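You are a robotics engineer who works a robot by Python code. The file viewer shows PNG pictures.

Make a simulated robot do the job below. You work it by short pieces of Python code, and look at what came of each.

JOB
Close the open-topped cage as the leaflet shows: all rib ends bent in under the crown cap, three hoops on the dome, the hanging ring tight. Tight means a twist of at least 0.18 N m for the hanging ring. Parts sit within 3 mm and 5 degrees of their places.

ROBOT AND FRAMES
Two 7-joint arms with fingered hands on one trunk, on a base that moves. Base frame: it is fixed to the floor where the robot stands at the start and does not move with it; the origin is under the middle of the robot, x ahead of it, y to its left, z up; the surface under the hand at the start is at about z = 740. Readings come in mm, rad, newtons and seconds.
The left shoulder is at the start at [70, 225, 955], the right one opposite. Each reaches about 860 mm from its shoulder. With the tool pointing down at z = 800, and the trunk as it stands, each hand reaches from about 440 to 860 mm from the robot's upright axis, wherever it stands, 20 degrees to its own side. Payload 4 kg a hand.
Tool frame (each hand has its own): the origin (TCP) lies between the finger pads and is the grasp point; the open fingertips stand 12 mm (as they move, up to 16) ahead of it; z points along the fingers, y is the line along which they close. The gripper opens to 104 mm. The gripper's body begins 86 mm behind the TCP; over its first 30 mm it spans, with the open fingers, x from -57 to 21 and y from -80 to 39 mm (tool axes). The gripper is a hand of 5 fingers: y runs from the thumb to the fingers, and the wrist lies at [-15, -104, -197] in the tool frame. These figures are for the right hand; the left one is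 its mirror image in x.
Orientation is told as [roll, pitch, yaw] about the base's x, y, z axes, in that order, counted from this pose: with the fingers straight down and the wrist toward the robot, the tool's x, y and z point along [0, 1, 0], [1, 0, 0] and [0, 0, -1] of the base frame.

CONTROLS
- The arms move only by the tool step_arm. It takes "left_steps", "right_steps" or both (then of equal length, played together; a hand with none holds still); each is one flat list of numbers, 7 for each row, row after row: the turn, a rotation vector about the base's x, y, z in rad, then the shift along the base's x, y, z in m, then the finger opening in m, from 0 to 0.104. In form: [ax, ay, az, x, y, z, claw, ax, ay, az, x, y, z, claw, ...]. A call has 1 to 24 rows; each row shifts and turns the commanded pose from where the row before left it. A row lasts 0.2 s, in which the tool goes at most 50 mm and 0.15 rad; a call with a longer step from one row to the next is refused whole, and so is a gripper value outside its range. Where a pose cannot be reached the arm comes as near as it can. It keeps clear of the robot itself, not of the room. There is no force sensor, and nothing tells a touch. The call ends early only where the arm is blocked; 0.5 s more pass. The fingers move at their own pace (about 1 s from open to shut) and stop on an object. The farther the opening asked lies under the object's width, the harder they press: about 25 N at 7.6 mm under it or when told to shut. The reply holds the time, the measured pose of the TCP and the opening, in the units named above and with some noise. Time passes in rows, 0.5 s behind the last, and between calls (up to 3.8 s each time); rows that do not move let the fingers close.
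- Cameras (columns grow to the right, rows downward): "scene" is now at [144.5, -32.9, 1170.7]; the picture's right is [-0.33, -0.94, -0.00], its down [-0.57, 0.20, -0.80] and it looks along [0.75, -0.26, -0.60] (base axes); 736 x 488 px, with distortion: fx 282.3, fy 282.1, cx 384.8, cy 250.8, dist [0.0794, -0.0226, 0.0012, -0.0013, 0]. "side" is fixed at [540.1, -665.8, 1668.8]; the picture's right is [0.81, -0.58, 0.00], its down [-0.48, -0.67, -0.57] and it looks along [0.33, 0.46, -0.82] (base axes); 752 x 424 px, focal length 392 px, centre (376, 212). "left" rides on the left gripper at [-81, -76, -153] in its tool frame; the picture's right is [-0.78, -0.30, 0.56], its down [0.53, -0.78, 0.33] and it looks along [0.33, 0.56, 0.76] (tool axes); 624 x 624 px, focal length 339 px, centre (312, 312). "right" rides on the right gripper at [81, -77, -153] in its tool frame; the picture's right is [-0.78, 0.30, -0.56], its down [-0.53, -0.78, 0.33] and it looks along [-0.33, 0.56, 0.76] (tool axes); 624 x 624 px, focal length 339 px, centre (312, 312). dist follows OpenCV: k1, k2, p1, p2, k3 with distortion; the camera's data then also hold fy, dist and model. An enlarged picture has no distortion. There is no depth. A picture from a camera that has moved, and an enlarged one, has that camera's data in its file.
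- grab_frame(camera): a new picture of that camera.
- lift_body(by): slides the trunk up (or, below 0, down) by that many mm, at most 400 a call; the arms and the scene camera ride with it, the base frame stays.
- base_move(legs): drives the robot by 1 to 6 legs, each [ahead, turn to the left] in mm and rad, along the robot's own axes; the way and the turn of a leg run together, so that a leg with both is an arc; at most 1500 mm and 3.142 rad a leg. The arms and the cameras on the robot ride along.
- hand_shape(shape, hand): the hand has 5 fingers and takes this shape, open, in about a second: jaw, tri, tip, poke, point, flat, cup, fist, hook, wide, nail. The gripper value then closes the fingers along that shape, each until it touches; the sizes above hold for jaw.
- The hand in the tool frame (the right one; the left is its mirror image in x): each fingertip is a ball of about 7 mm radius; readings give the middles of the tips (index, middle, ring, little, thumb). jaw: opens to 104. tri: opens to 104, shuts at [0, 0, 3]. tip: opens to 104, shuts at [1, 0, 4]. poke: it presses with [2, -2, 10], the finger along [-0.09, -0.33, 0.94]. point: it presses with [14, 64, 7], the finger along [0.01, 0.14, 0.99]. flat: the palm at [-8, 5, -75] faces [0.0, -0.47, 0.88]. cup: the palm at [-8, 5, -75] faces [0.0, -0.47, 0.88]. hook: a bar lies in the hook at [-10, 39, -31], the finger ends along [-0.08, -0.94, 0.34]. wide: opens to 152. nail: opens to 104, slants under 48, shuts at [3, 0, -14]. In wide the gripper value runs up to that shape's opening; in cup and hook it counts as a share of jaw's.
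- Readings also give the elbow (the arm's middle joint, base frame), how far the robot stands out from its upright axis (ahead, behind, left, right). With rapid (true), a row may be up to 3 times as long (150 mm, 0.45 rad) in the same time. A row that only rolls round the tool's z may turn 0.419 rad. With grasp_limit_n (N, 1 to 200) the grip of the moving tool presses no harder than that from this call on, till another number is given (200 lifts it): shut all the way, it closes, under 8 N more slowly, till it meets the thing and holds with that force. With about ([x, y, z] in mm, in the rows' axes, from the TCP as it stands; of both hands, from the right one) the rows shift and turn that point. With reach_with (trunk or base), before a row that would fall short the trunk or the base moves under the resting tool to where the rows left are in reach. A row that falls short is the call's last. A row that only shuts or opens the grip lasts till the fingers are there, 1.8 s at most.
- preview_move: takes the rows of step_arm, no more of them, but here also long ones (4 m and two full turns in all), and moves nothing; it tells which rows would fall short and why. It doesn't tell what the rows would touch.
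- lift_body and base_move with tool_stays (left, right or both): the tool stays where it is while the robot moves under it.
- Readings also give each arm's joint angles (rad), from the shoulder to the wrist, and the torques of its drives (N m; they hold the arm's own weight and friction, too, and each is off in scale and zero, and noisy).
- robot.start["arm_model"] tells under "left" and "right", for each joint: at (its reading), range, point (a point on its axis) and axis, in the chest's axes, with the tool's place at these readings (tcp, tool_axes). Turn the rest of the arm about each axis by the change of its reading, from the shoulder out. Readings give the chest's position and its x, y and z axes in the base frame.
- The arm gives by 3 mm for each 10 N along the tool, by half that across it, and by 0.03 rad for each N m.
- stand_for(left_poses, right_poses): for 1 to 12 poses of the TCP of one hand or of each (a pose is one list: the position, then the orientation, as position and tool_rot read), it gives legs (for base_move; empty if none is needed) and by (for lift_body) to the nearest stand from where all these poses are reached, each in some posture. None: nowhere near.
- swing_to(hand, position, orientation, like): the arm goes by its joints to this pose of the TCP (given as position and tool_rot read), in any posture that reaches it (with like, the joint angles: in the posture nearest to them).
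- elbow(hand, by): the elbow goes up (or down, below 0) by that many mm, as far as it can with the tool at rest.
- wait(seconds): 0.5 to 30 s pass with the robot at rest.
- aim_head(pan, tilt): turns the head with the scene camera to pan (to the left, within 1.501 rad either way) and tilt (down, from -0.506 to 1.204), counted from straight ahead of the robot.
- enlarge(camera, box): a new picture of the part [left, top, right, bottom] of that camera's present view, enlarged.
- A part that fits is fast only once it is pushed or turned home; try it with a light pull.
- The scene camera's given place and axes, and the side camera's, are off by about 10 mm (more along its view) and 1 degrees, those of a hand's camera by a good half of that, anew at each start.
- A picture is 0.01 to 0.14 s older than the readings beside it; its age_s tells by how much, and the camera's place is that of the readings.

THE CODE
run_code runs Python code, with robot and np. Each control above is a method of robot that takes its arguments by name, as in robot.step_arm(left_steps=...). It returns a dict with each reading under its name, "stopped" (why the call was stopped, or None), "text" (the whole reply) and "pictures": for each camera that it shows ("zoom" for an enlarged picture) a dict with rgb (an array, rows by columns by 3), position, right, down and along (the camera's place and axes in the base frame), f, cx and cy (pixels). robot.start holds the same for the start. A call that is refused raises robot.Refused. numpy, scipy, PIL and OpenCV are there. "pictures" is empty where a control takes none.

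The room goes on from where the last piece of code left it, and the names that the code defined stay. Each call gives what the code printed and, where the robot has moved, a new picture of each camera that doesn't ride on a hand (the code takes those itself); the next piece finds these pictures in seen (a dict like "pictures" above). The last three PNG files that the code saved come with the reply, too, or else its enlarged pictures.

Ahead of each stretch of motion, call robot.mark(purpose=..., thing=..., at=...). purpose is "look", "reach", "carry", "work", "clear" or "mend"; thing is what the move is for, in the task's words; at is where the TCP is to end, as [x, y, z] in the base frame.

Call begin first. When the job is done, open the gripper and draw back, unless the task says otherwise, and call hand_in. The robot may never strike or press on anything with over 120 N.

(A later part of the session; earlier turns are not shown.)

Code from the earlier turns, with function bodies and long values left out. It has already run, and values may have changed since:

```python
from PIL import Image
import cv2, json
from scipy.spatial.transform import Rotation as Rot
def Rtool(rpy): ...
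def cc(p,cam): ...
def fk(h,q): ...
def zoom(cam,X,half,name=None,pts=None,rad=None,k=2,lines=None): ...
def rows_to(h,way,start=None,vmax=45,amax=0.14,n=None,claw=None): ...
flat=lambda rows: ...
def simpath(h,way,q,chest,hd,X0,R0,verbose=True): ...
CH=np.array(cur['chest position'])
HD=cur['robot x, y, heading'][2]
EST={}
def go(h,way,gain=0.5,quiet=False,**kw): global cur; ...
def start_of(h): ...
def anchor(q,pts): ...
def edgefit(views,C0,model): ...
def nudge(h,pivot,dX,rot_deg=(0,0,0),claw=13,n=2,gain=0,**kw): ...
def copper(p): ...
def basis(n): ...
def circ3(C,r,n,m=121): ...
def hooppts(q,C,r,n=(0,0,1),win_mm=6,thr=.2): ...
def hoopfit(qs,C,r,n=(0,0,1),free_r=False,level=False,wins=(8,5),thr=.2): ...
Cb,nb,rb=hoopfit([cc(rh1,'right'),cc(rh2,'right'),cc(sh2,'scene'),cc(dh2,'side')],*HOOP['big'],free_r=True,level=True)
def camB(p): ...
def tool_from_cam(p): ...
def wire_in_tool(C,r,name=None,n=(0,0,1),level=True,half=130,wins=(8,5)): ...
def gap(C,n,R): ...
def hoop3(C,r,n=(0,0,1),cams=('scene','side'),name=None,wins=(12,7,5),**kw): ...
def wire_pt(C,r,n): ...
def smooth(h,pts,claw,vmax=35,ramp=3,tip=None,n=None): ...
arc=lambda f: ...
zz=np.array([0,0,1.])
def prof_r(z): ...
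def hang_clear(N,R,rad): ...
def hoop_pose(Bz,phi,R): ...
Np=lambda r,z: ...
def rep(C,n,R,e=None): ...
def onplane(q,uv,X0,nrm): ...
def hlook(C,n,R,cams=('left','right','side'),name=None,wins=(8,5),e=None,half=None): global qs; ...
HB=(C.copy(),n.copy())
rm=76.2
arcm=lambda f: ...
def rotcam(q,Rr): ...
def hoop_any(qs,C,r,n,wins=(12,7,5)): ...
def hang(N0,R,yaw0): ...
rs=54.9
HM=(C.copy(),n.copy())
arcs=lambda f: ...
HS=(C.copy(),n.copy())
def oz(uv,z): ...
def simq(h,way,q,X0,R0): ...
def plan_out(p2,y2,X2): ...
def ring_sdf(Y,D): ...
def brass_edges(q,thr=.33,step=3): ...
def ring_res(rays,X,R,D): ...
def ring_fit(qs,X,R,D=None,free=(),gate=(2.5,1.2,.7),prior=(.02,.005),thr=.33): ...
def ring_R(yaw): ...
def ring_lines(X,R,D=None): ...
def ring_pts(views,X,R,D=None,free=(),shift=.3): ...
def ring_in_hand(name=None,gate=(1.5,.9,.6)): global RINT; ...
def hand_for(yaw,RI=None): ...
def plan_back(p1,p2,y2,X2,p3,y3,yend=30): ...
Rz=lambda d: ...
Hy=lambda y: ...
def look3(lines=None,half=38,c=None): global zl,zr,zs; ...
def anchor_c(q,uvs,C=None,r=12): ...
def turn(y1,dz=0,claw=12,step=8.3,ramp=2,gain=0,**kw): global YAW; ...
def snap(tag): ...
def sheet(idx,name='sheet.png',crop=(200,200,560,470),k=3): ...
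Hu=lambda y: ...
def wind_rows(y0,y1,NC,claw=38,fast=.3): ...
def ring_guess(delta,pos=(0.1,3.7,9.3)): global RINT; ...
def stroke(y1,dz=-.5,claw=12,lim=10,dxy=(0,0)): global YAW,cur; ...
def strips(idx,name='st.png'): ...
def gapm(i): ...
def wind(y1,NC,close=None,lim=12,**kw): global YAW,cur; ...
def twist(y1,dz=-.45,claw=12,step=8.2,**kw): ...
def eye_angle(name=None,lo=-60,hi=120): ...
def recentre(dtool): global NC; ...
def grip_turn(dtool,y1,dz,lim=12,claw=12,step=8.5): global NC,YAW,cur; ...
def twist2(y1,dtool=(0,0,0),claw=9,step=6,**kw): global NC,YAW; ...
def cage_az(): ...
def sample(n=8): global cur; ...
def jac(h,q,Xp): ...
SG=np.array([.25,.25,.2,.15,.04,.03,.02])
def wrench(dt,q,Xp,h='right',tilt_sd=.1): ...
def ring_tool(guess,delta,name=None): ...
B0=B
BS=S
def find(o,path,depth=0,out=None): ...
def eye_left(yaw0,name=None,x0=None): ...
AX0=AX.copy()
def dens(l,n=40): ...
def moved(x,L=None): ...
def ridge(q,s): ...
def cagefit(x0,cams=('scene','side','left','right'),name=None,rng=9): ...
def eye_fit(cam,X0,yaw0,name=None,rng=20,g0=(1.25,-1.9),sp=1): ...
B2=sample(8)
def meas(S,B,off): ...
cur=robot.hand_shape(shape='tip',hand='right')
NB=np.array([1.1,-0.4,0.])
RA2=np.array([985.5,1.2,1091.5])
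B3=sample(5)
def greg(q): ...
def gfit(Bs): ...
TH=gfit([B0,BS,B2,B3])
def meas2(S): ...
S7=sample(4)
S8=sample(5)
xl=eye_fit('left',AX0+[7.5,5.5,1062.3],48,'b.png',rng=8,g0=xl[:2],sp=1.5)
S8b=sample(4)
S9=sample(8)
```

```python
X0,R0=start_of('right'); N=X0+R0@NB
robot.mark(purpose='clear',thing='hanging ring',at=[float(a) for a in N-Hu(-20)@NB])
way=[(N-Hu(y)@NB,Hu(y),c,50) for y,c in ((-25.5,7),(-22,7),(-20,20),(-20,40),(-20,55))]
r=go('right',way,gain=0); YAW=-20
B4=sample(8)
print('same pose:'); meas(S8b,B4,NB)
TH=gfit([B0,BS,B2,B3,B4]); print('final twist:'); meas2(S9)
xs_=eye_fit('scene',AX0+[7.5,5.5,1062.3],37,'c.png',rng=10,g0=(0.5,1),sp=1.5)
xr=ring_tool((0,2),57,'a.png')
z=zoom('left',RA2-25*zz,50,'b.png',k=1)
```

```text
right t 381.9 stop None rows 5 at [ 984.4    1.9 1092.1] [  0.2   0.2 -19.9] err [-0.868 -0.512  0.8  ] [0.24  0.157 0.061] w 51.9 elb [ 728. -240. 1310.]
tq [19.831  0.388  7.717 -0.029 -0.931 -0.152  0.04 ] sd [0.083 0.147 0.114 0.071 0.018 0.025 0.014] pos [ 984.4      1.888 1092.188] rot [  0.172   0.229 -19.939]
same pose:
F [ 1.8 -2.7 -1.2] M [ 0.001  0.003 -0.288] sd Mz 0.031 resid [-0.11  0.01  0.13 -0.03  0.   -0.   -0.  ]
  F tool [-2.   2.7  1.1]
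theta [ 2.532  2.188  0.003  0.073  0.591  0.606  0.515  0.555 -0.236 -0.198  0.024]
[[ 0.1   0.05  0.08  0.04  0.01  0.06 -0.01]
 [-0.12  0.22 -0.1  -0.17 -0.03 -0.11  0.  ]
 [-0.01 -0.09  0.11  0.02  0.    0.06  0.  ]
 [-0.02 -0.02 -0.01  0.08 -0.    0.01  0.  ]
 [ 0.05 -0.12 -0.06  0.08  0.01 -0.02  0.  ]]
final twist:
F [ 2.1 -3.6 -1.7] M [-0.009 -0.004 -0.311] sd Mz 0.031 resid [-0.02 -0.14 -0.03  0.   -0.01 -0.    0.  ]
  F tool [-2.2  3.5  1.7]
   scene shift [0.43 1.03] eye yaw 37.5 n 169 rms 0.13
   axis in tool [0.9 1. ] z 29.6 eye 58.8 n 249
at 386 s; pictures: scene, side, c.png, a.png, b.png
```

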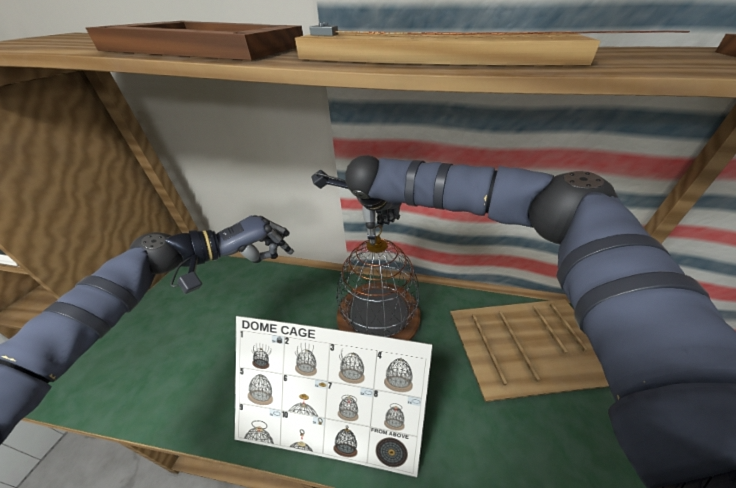

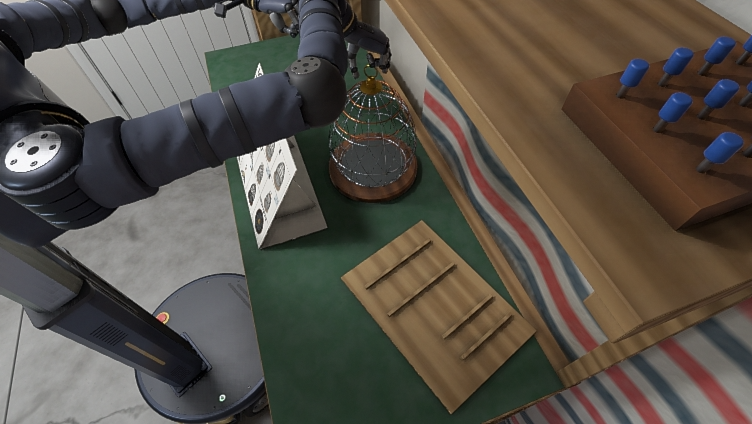

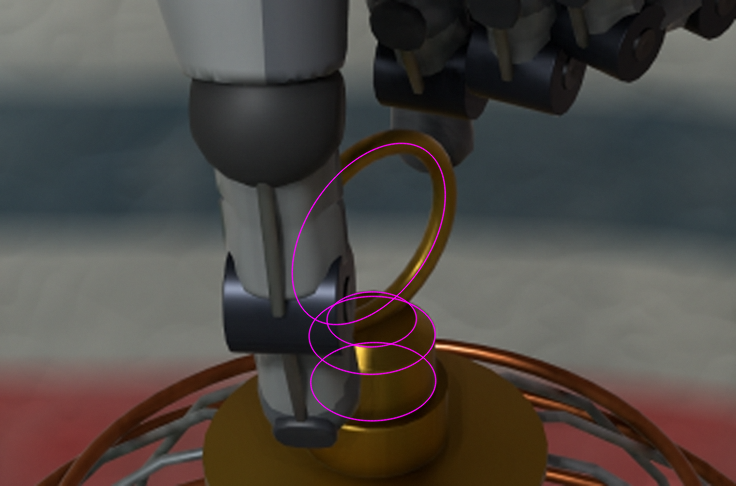

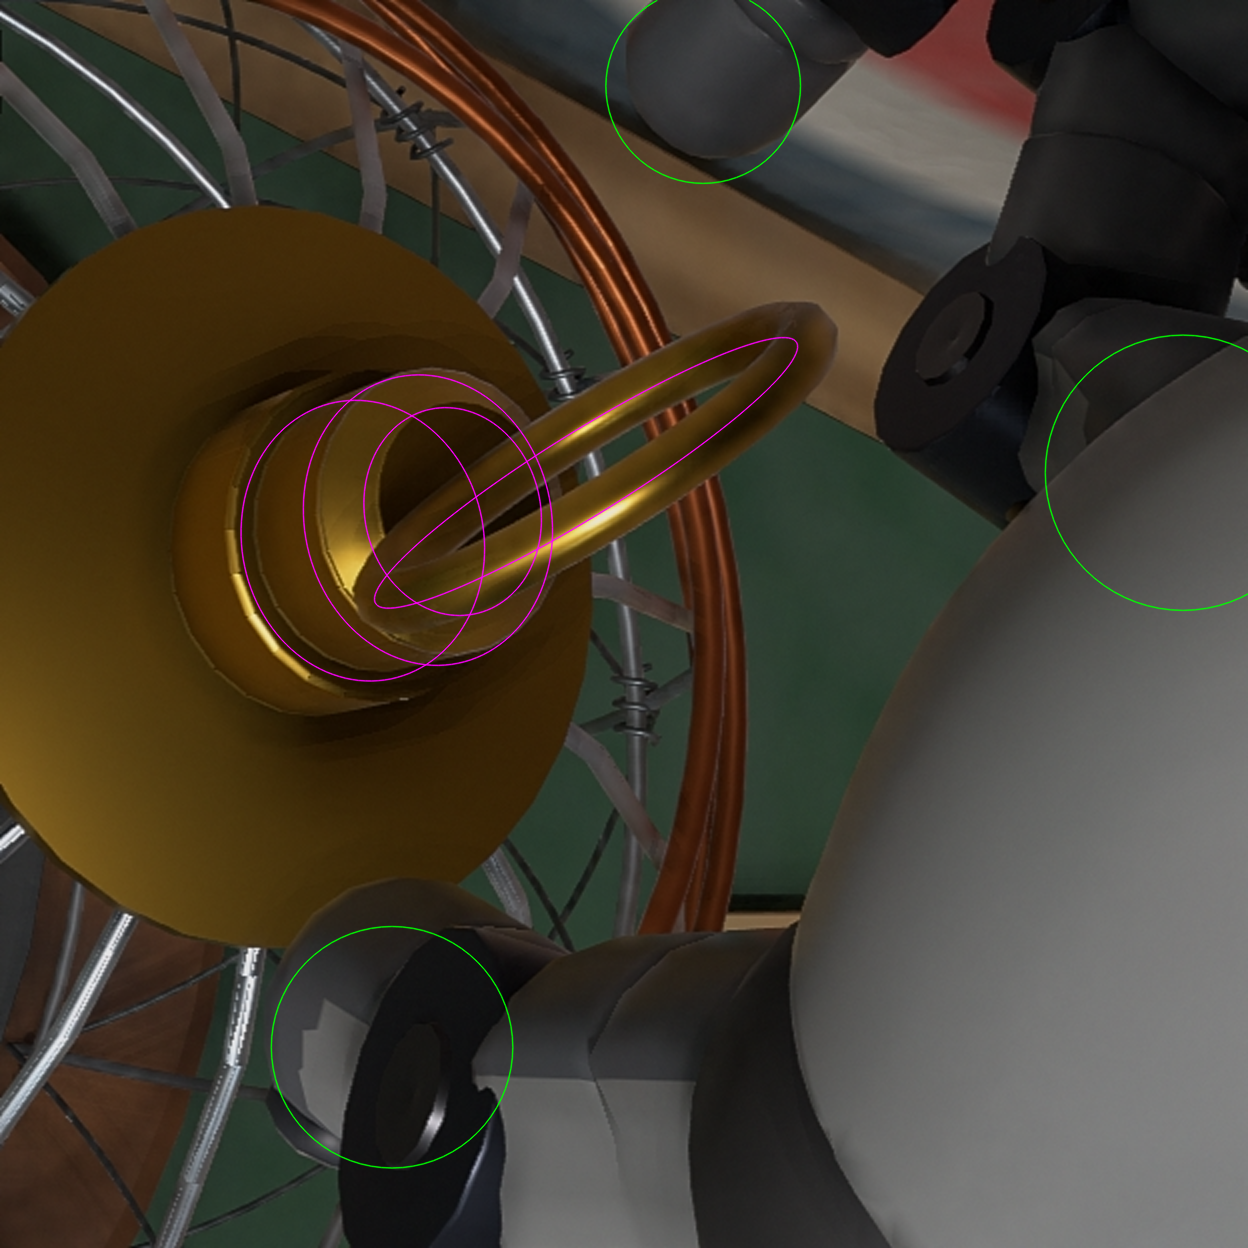

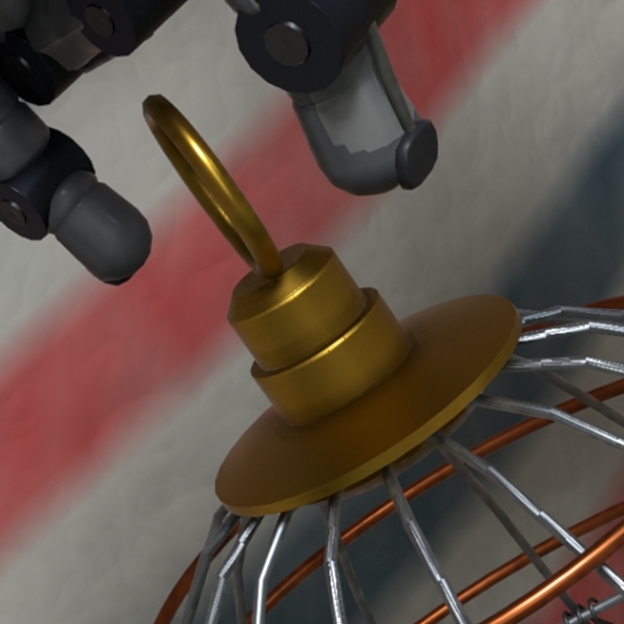

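```python
o=cagefit([7.5,5.2,-4.2],cams=('side','scene','right'),rng=3)
SH=np.array([7.7,5.0,0]); AX=AX0+SH; ST=np.r_[AX[:2],1069.]
def mv(H): return (AX+Rz(-4.2)@(H[0]-AX0),Rz(-4.2)@H[1])
HF={}
for nm,H,R in (('S',HS,rs),('M',HM,rm),('B',HB,rb)):
    print(nm); C,n=mv(H); HF[nm]=hlook(C,n,R,cams=('right','side','left'),wins=(4,4))
z=zoom('side',AX+960*zz,150,'b.png',k=1)
z=zoom('scene',AX+1000*zz,125,'c.png',k=1)
z=zoom('left',AX+1010*zz,105,'a.png',k=1)
```

```text
side [ 7.9  5.1 -4.2] 8.7
scene [ 7.3  3.9 -4.7] 7.9
right [ 7.   4.  -4.2] 7.4
S
hoop [ 989.467    0.556 1025.092] tilt [0.335 1.129] r 54.9 n [94] rms 0.33
right   off fwd -0.5 lat -2.0 z 1025.1 | tilt fwd 1.0 lat 0.6 tot 1.2 gaps [-1.6 -1.7 -1.7 -1.3 -0.7  0.1  0.9  1.6  2.1  2.4  2.3  1.9  1.2  0.4 -0.4 -1.1]
hoop [ 988.129    0.775 1026.473] tilt [0.433 0.212] r 54.9 n [100] rms 0.24
side   off fwd -1.3 lat -1.0 z 1026.5 | tilt fwd 0.5 lat -0.1 tot 0.5 gaps [0.  0.2 0.5 1.  1.5 2.  2.4 2.6 2.6 2.5 2.1 1.6 1.1 0.6 0.3 0. ]
hoop [ 987.768    2.633 1027.713] tilt [0.441 0.144] r 54.9 n [59] rms 0.38
left   off fwd -0.3 lat 0.6 z 1027.7 | tilt fwd 0.4 lat -0.2 tot 0.5 gaps [2.1 2.4 2.7 2.9 3.  3.  2.8 2.6 2.3 2.  1.8 1.6 1.5 1.5 1.6 1.9]
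hoop [ 988.862    2.075 1025.095] tilt [0.417 0.127] r 54.9 n [78, 100] rms 0.37
scene+side   off fwd 0.1 lat -0.5 z 1025.1 | tilt fwd 0.4 lat -0.2 tot 0.4 gaps [0.  0.  0.1 0.1 0.2 0.3 0.5 0.5 0.6 0.6 0.6 0.5 0.4 0.3 0.2 0.1]
M
hoop [988.2     0.676 998.993] tilt [-0.057 -1.923] r 76.2 n [91] rms 0.35
right   off fwd -1.3 lat -1.1 z 999.0 | tilt fwd -1.3 lat -1.4 tot 1.9 gaps [-0.2 -0.1 -0.1 -0.  -0.1 -0.1 -0.2 -0.3 -0.4 -0.4 -0.4 -0.4 -0.4 -0.3 -0.3 -0.2]
hoop [ 986.41    -0.249 1001.561] tilt [-0.371 -0.28 ] r 76.2 n [65] rms 0.41
side   off fwd -3.3 lat -0.6 z 1001.6 | tilt fwd -0.5 lat 0.0 tot 0.5 gaps [-0.9 -0.4  0.3  1.2  2.1  2.8  3.4  3.6  3.4  2.9  2.2  1.3  0.4 -0.4 -0.9 -1. ]
hoop [ 986.513    2.49  1002.042] tilt [-0.489 -0.355] r 76.2 n [82] rms 0.18
left   off fwd -1.3 lat 1.4 z 1002.0 | tilt fwd -0.6 lat 0.1 tot 0.6 gaps [1.6 2.1 2.5 2.7 2.8 2.6 2.3 1.9 1.4 1.  0.6 0.4 0.3 0.5 0.7 1.2]
hoop [987.842   1.738 999.135] tilt [-0.731 -0.109] r 76.2 n [70, 64] rms 0.34
scene+side   off fwd -0.9 lat -0.1 z 999.1 | tilt fwd -0.6 lat 0.4 tot 0.7 gaps [-0.5 -0.6 -0.6 -0.5 -0.4 -0.2 -0.   0.1  0.2  0.3  0.2  0.2  0.  -0.1 -0.3 -0.4]
B
hoop [988.671   1.88  963.286] tilt [0.144 2.426] r 97.67 n [87] rms 0.45
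right   off fwd -0.1 lat -0.5 z 963.3 | tilt fwd 1.7 lat 1.7 tot 2.4 gaps [-1.6 -1.6 -1.4 -0.9 -0.2  0.5  1.2  1.8  2.2  2.3  2.1  1.6  1.   0.2 -0.5 -1.2]
hoop [986.753   1.111 965.533] tilt [0.065 0.991] r 97.67 n [69] rms 0.35
side   off fwd -2.1 lat 0.2 z 965.5 | tilt fwd 0.7 lat 0.7 tot 1.0 gaps [-0.9 -0.3  0.5  1.4  2.3  3.   3.5  3.6  3.3  2.7  1.9  0.9  0.1 -0.7 -1.1 -1.2]
hoop [986.831   3.431 966.028] tilt [-0.014  0.952] r 97.67 n [86] rms 0.28
left   off fwd -0.5 lat 1.9 z 966.0 | tilt fwd 0.6 lat 0.7 tot 1.0 gaps [ 1.4  2.   2.5  2.8  2.9  2.8  2.4  1.9  1.4  0.8  0.3  0.  -0.1 -0.   0.3  0.8]
hoop [987.998   2.955 963.334] tilt [-0.245  0.96 ] r 97.68 n [87, 68] rms 0.35
scene+side   off fwd 0.1 lat 0.7 z 963.3 | tilt fwd 0.5 lat 0.9 tot 1.0 gaps [0.3 0.4 0.5 0.6 0.6 0.7 0.6 0.6 0.5 0.4 0.3 0.2 0.2 0.2 0.2 0.2]
at 386 s; pictures: b.png, c.png, a.png
```

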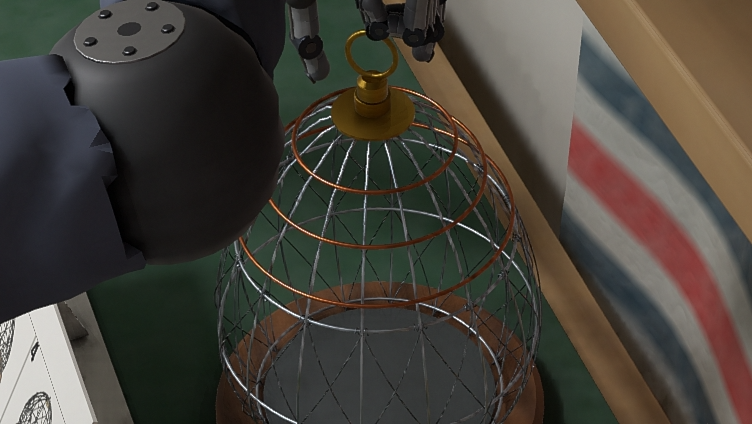

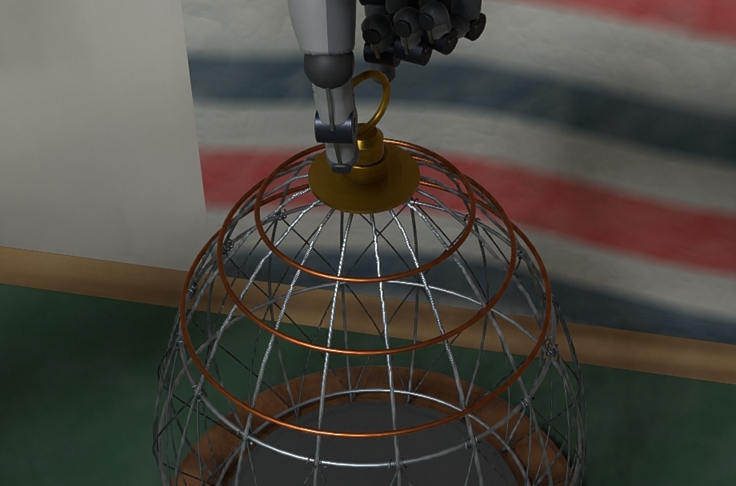

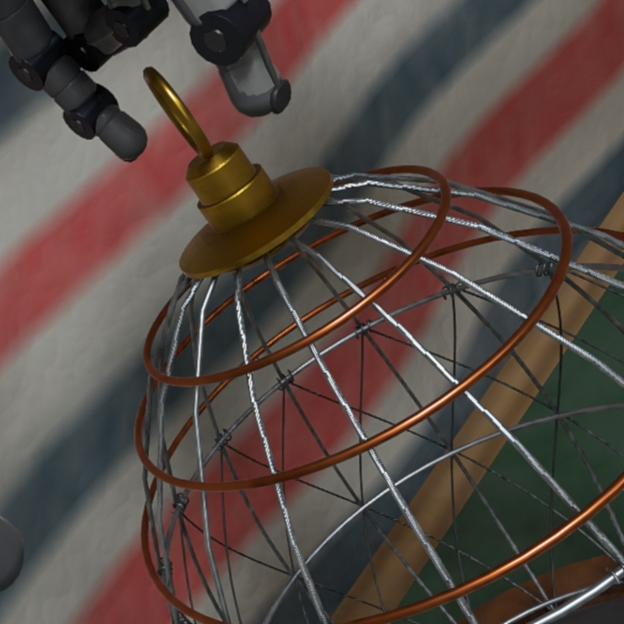

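```python
EST['right']=(np.array(cur['right_position'],float),Rtool(cur['right_tool_rot'])); EST['left']=(np.array(cur['left_position'],float),Rtool(cur['left_tool_rot']))
XR,RR=start_of('right'); XL,RL=start_of('left')
ER=np.array([860,-170,1135.]); EL=XL+[-60,75,30]
wr=smooth('right',[(XR+[0,0,30],RR),(XR+[-22,-25,45],Hu(-17)),(ER,Hu(0))],104,ramp=3,tip=np.zeros(3),n=12)
wl=smooth('left',[(EL,RL)],104,ramp=3,tip=np.zeros(3),n=12)
for w_ in wr: print(w_[0].round(0),end=' ')
print(); print(simq('right',wr,np.array(cur['right_joint angles']),XR,RR)); print(simq('left',wl,np.array(cur['left_joint angles']),XL,RL))
simpath('right',wr[3::4],np.array(cur['right_joint angles']),CH,HD,XR,RR)
rr_=rows_to('right',wr,start=(XR,RR)); rl_=rows_to('left',wl,start=(XL,RL)); print(len(rr_),len(rl_))
print(robot.preview_move(right_steps=flat(rr_),left_steps=flat(rl_))['text'][:700])
```

```text
[ 984.    2. 1102.] [ 984.    2. 1118.] [ 975.   -8. 1133.] [ 958.  -28. 1137.] [ 944.  -47. 1137.] [ 929.  -66. 1137.] [ 915.  -85. 1137.] [ 901. -105. 1137.] [ 887. -126. 1136.] [ 874. -148. 1136.] [ 864. -162. 1135.] [ 860. -170. 1135.] 
(array([ 1.765,  1.207, -1.655,  2.083,  1.102, -1.322,  1.132]), np.float64(0.0), 1332, 1314, np.float64(0.43), np.float64(0.13))
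(array([ 1.048,  0.82 , -0.991,  1.401,  2.353, -0.849, -1.206]), np.float64(0.0), 1181, 1181, np.float64(0.51), np.float64(0.03))
[ 958.  -28. 1137.] 0.0 [ 1.728  0.594 -1.663  1.553  1.059 -1.488  1.464] elb [ 709. -288. 1332.] wr [ 854.  -13. 1334.]
[ 901. -105. 1137.] 0.0 [ 1.751  0.926 -1.66   1.903  1.064 -1.423  1.342] elb [ 656. -384. 1326.] wr [ 796. -106. 1334.]
[ 860. -170. 1135.] 0.0 [ 1.765  1.207 -1.655  2.083  1.102 -1.322  1.132] elb [ 590. -447. 1314.] wr [ 756. -185. 1332.]
12 12
every row is in reach
left fingertips at the last pose, as now bent (base frame): [[869.0, 277.0, 1122.0], [862.0, 314.0, 1158.0], [872.0, 329.0, 1161.0], [880.0, 338.0, 1166.0], [851.0, 302.0, 1154.0]]
right fingertips at the last pose, as now bent (base frame): [[895.0, -170.0, 1131.0], [857.0, -178.0, 1182.0], [854.0, -195.0, 1191.0], [853.0, -205.0, 1197.0], [826.0, -171.0, 1131.0]]
at 386 s; pictures: scene, side
```

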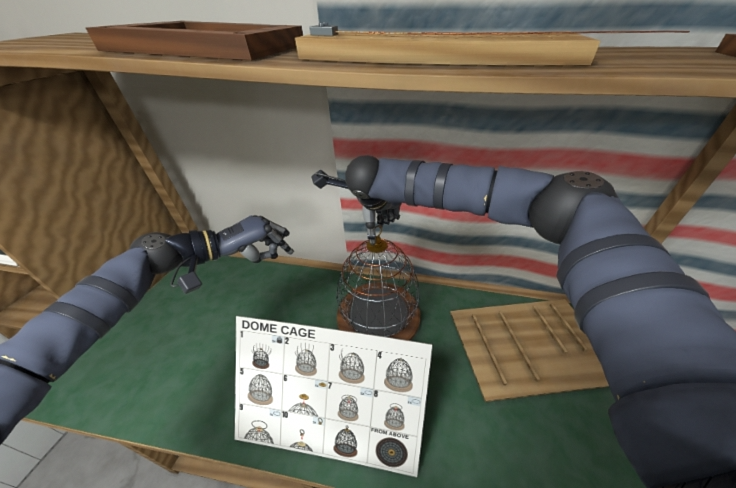

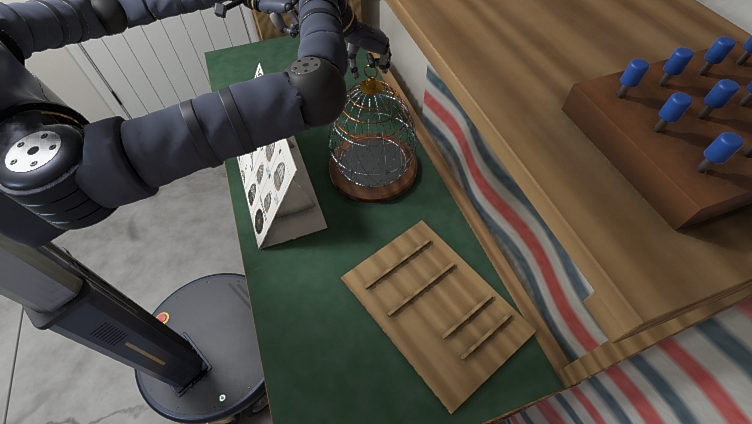

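```python
robot.mark(purpose='clear',thing='cage',at=[float(a) for a in ER])
cur=robot.step_arm(right_steps=flat(rr_),left_steps=flat(rl_),grasp_limit_n=200)
print(cur['stopped'],cur['right_position'],cur['left_position'],cur['right_grip_width'],cur['left_grip_width'],cur['right_elbow'],cur['left_fingertips'])
z=zoom('side',AX+980*zz,120,'b.png',k=2)
z=zoom('scene',AX+1010*zz,110,'c.png',k=2)
z=zoom('scene',np.array([772,112,900.]),170,'a.png',k=2)
```

```text
None [860.6, -170.2, 1134.1] [870.6, 280.5, 1124.6] 97.6 0.0 [590.7, -449.1, 1313.9] [[-3.7, 0.1, 2.7], [8.8, -3.5, -47.1], [25.0, -7.9, -54.2], [37.0, -7.3, -60.7], [-5.1, -2.9, -41.5]]
at 391 s; pictures: scene, side, b.png, c.png, a.png
```

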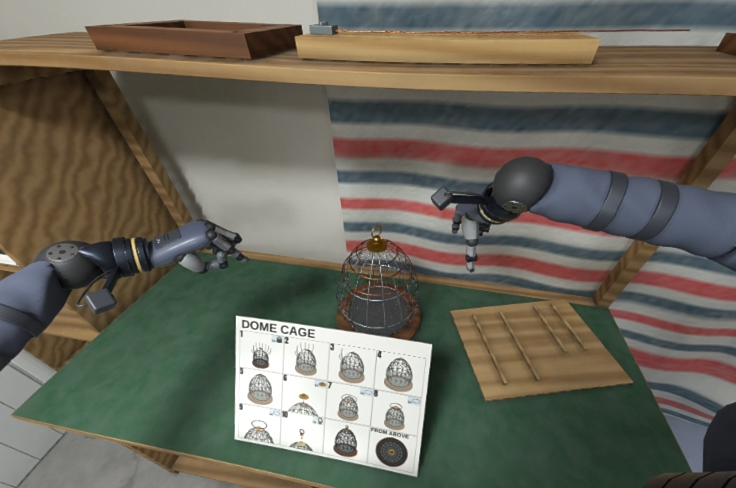

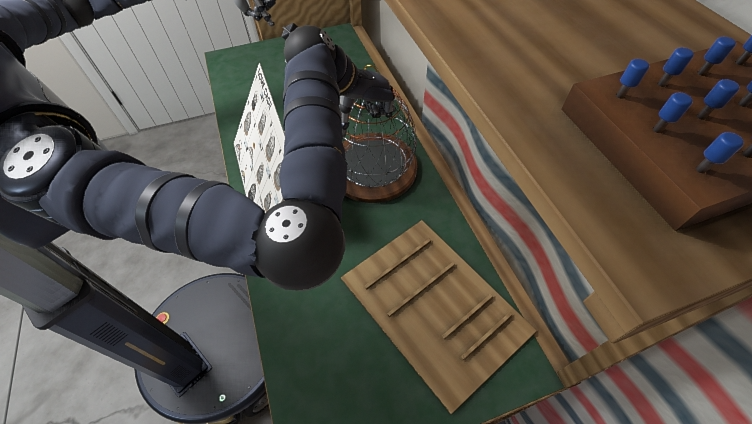

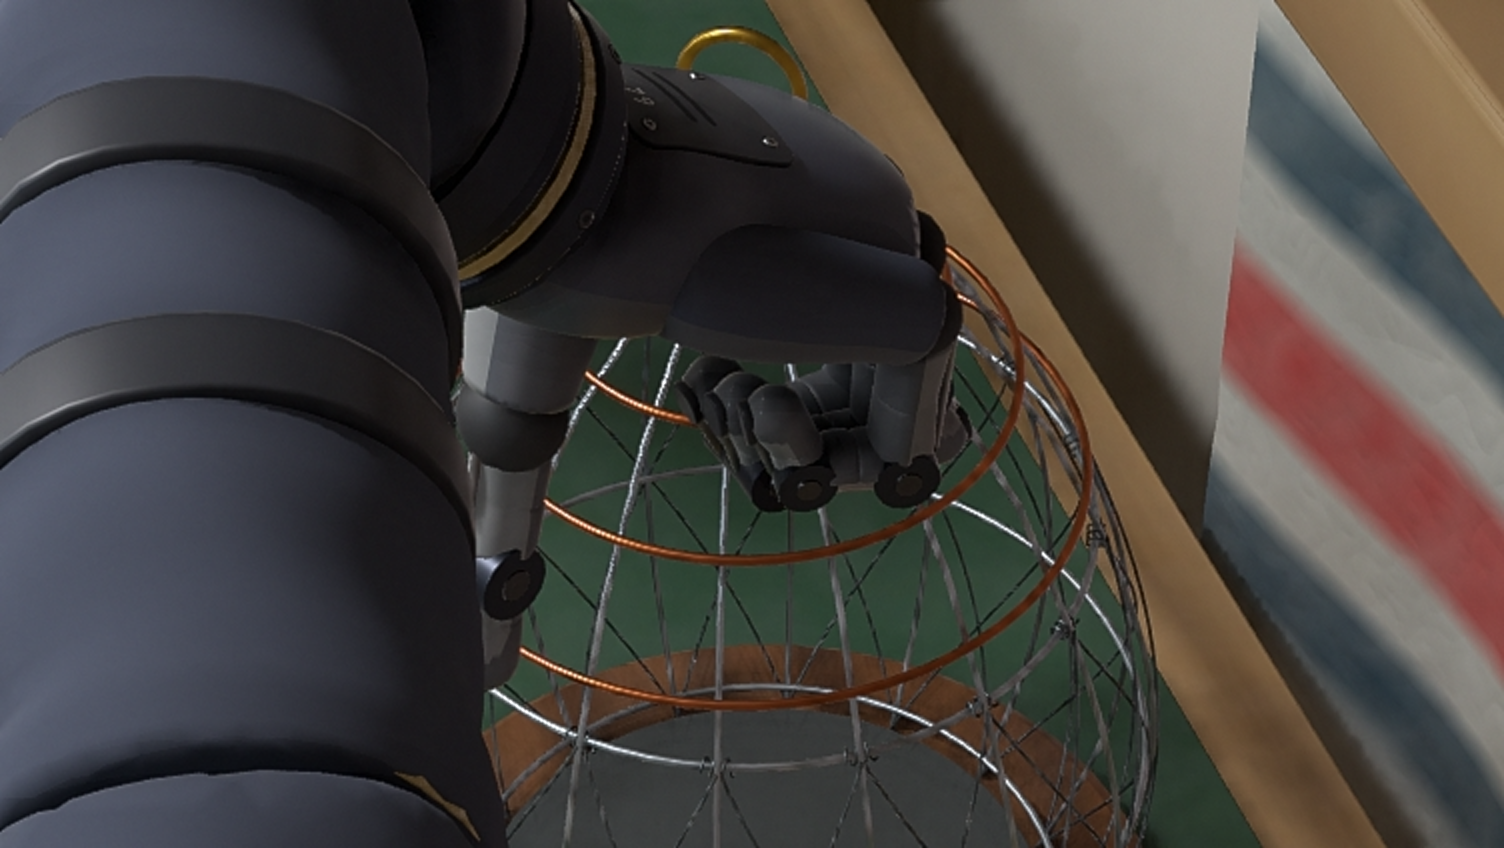

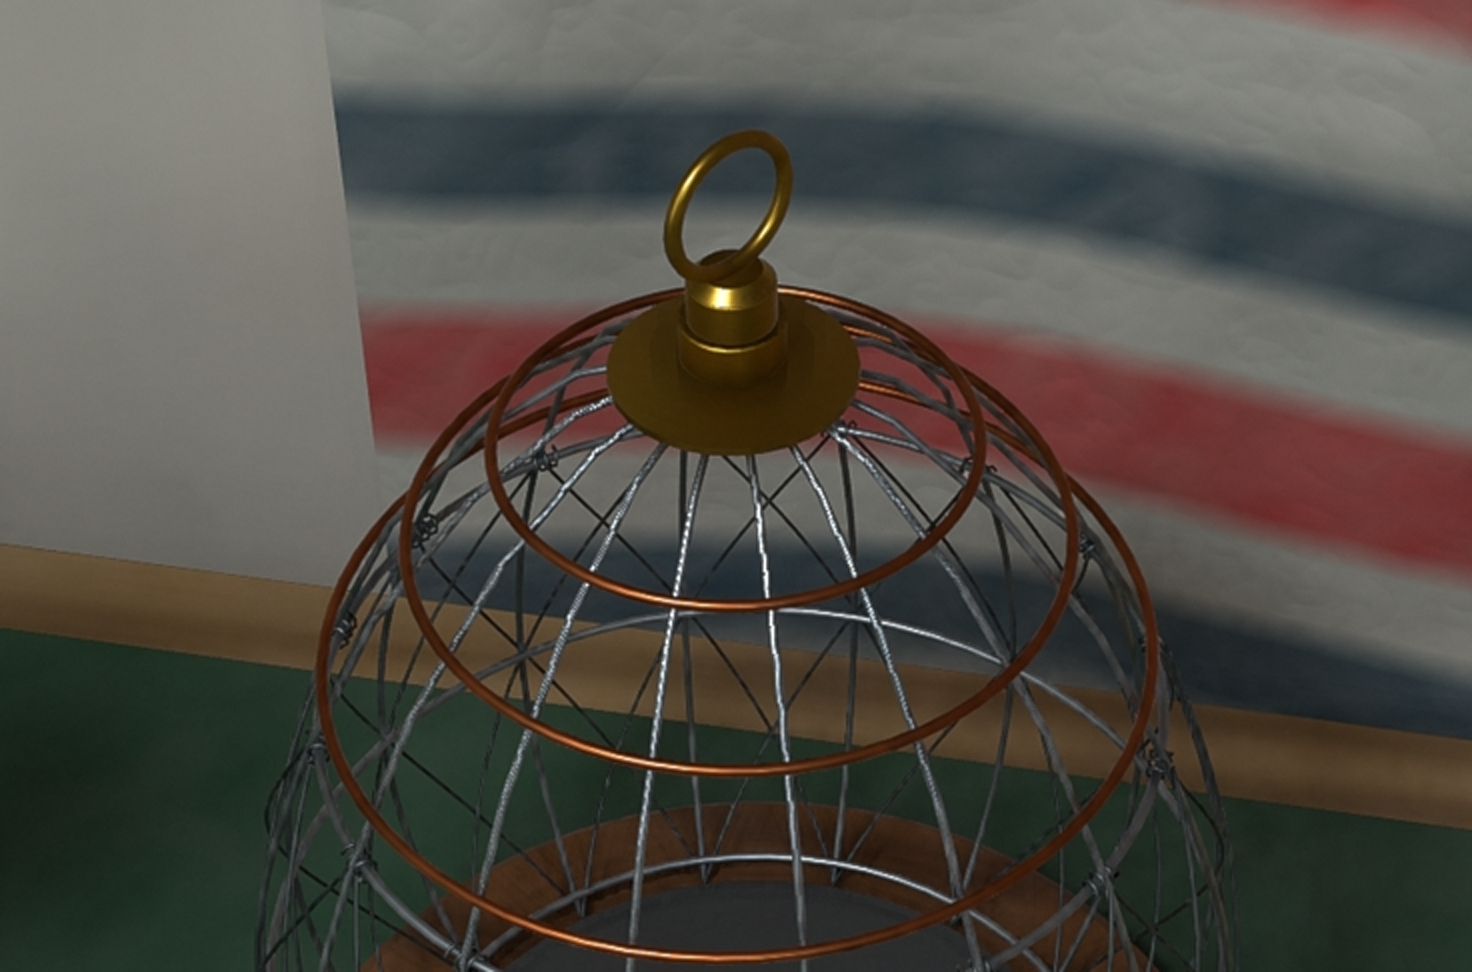

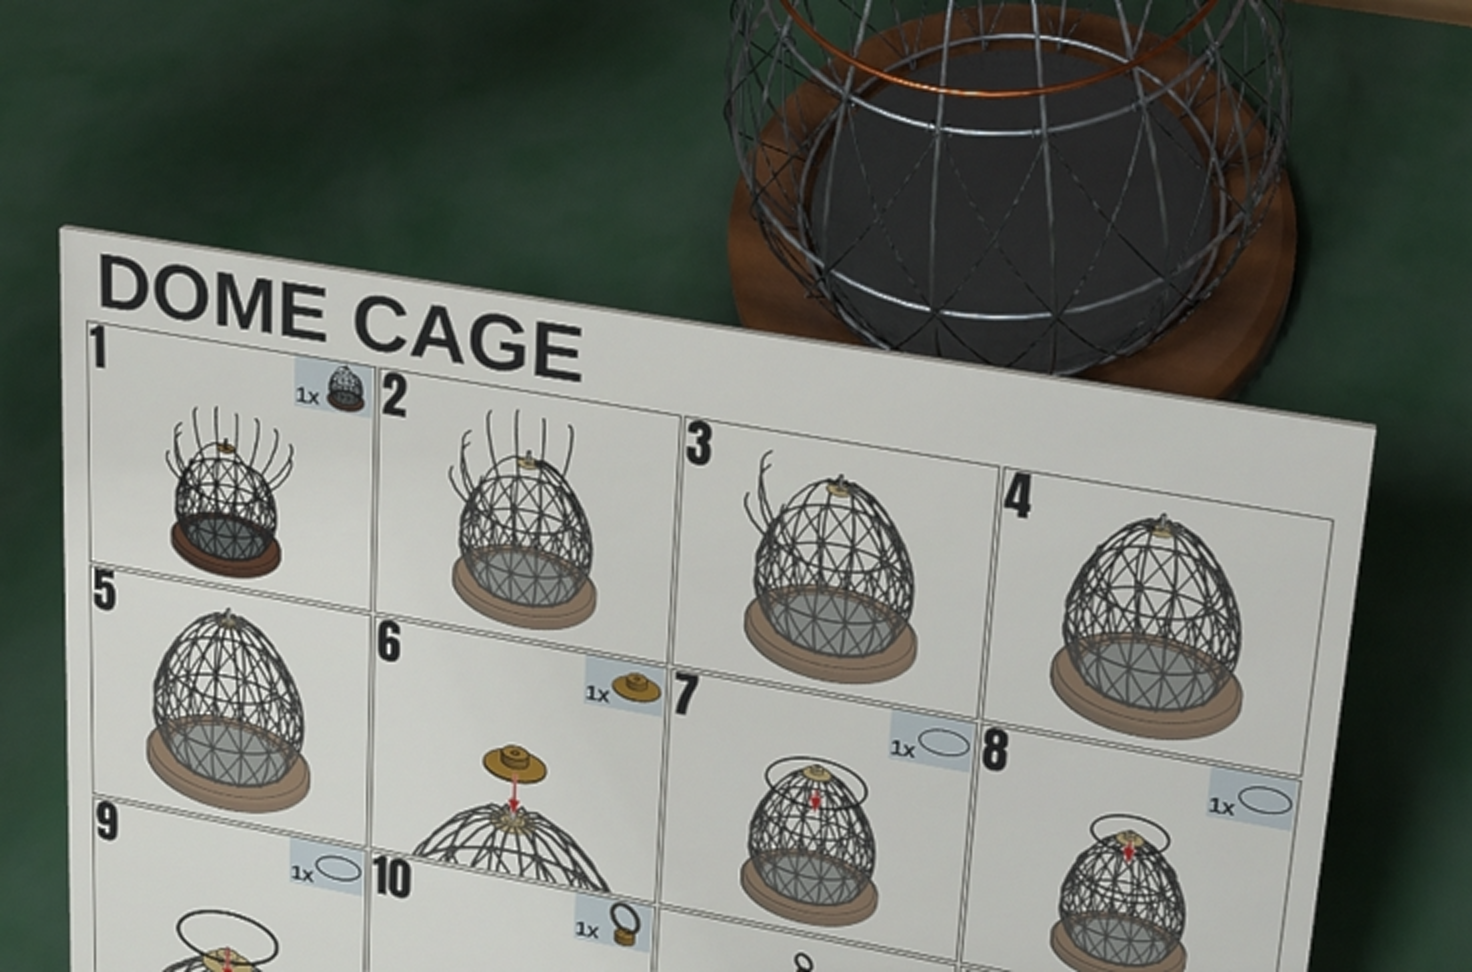

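```python
robot.mark(purpose='clear',thing='cage',at=[float(a) for a in cur['left_position']])
cur=robot.hand_shape(shape='jaw',hand='left'); print(cur['stopped'],cur['left_grip_width'],cur['right_grip_width'])
z=robot.enlarge(camera='scene',box=[280,405,430,488])['pictures']['zoom']; Image.fromarray(cv2.resize(z['rgb'],None,fx=2,fy=2,interpolation=cv2.INTER_CUBIC)).save('a.png')
xs_=eye_fit('scene',AX0+[7.5,5.5,1062.3],37,None,rng=10,g0=(0.5,1),sp=1.5)
z=zoom('scene',AX+960*zz,165,'c.png',k=2)
z=zoom('left',AX+1020*zz,100,'b.png',k=1)
```

```text
None 95.8 97.6
   scene shift [0.5  1.09] eye yaw 38.1 n 284 rms 0.13
at 395 s; pictures: scene, side, a.png, c.png, b.png
```

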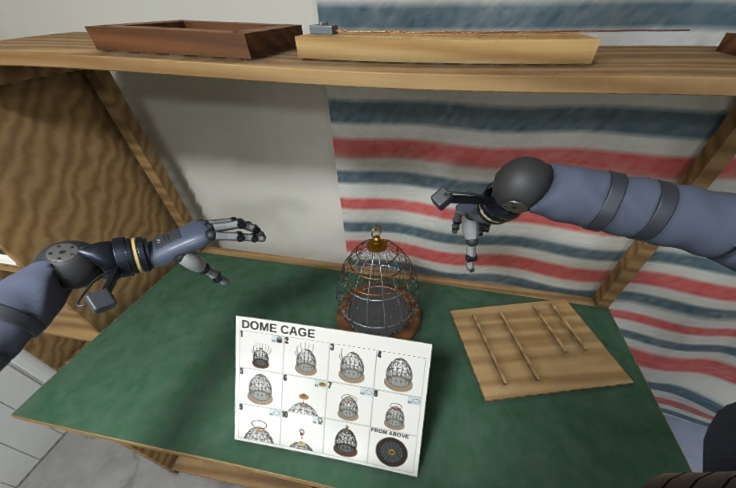

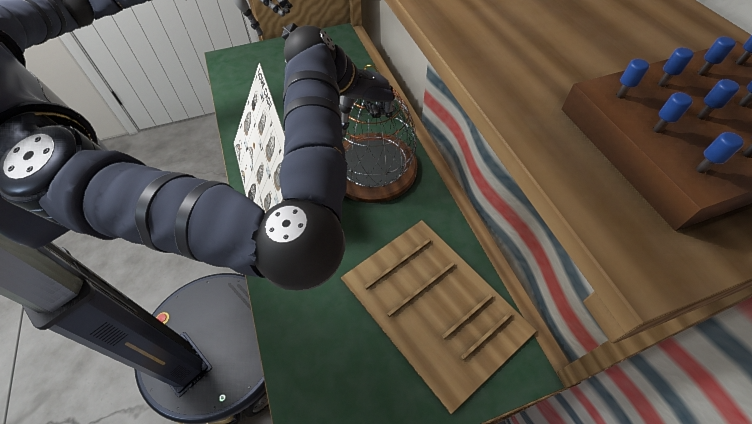

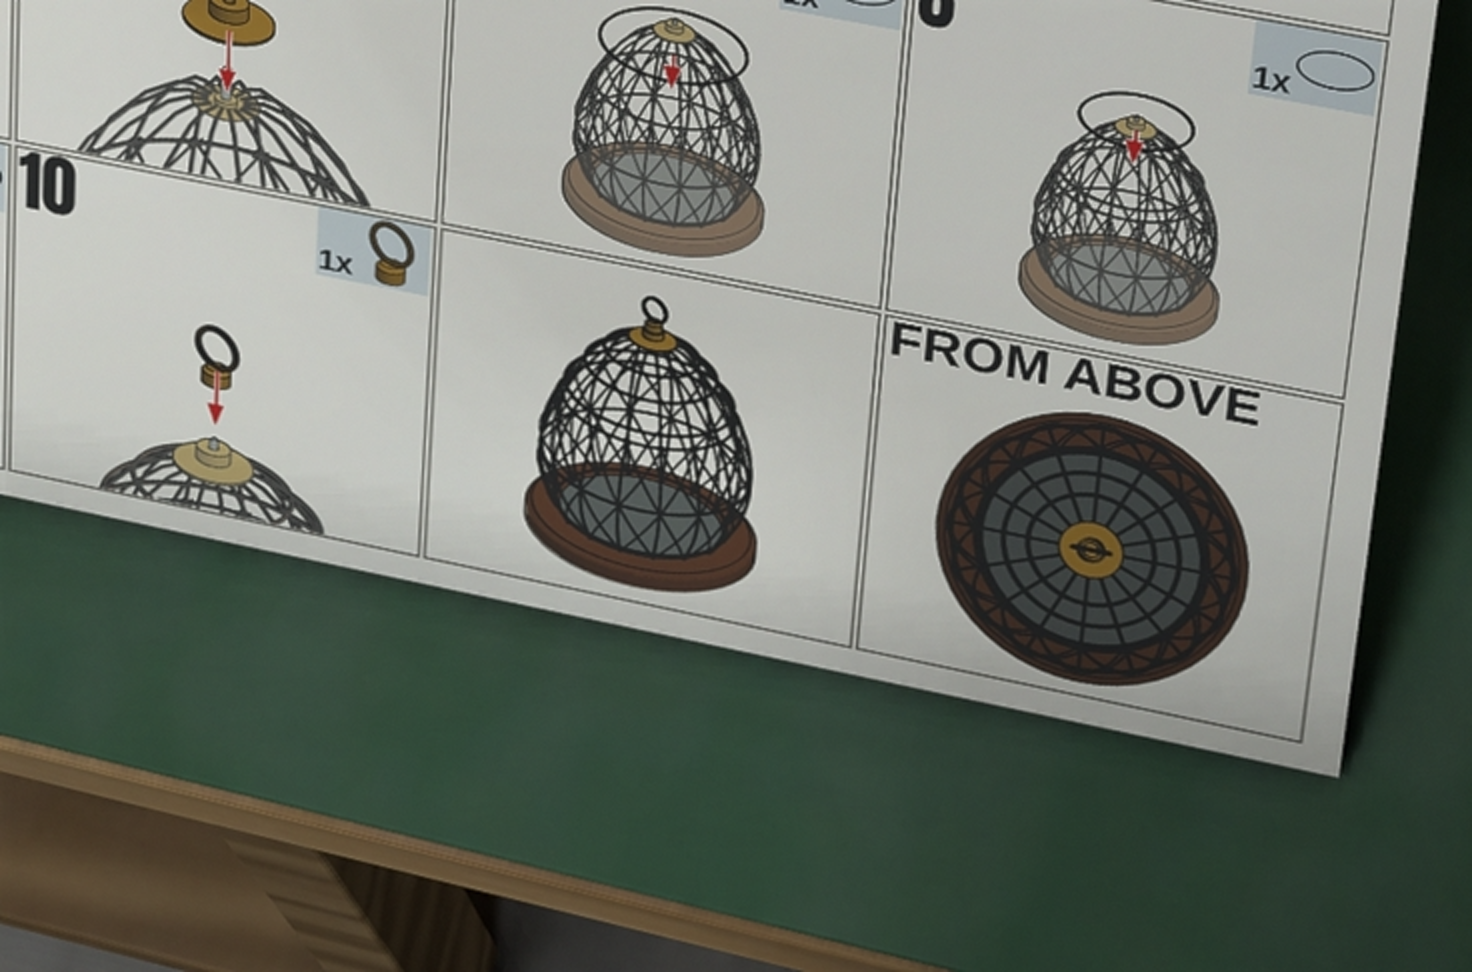

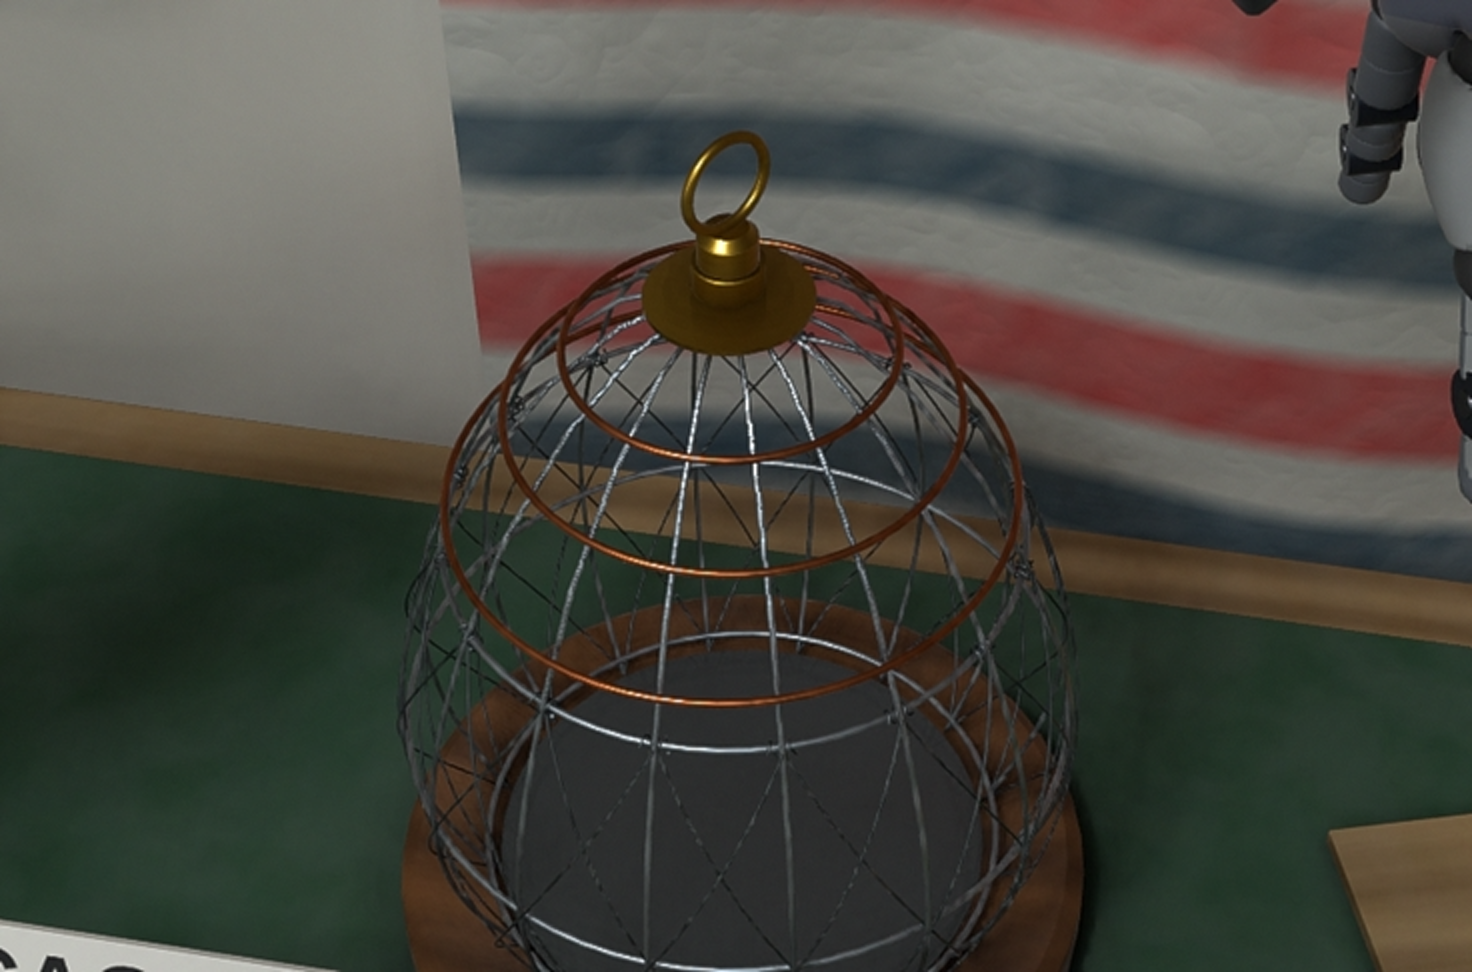

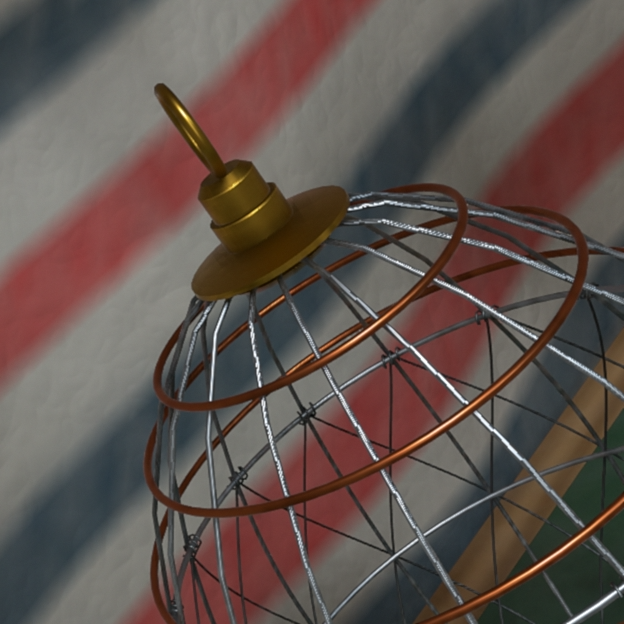

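```python
cur=robot.wait(seconds=6)
xs_=eye_fit('scene',AX0+[7.5,5.5,1062.3],37,None,rng=10,g0=(0.5,1),sp=1.5)
for nm,R in (('S',rs),('M',rm),('B',rb)):
    C,n=HF[nm]; q=cc(zoom('scene',C+5*zz,R+32),'scene'); o=hoopfit([q],C,R,n,wins=(4,4)); rep(o[0],o[1],R)
```

```text
scene shift [0.51 1.07] eye yaw 38.1 n 286 rms 0.13
hoop [ 988.313    2.04  1024.991] tilt [0.628 0.273] r 54.9 n [81] rms 0.32
  off fwd -0.3 lat -0.2 z 1025.0 | tilt fwd 0.6 lat -0.2 tot 0.7 gaps [-0.3 -0.1  0.1  0.4  0.6  0.8  0.9  0.9  0.8  0.6  0.3  0.1 -0.2 -0.3 -0.4 -0.4]
hoop [ 985.412    1.807 1001.208] tilt [-0.45  -0.179] r 76.2 n [72] rms 0.23
  off fwd -2.6 lat 1.6 z 1001.2 | tilt fwd -0.5 lat 0.2 tot 0.5 gaps [ 0.2  1.   1.8  2.5  3.   3.2  3.   2.5  1.8  1.   0.2 -0.5 -0.9 -1.  -0.9 -0.4]
hoop [986.217   3.052 964.59 ] tilt [0.23  0.918] r 97.67 n [87] rms 0.27
  off fwd -1.2 lat 2.0 z 964.6 | tilt fwd 0.8 lat 0.5 tot 0.9 gaps [ 0.4  1.2  2.   2.7  3.   3.   2.7  2.1  1.3  0.4 -0.4 -1.  -1.3 -1.3 -1.  -0.4]
at 405 s; pictures: scene, side, 1195_zoom.png, 1197_zoom.png, 1199_zoom.png
```

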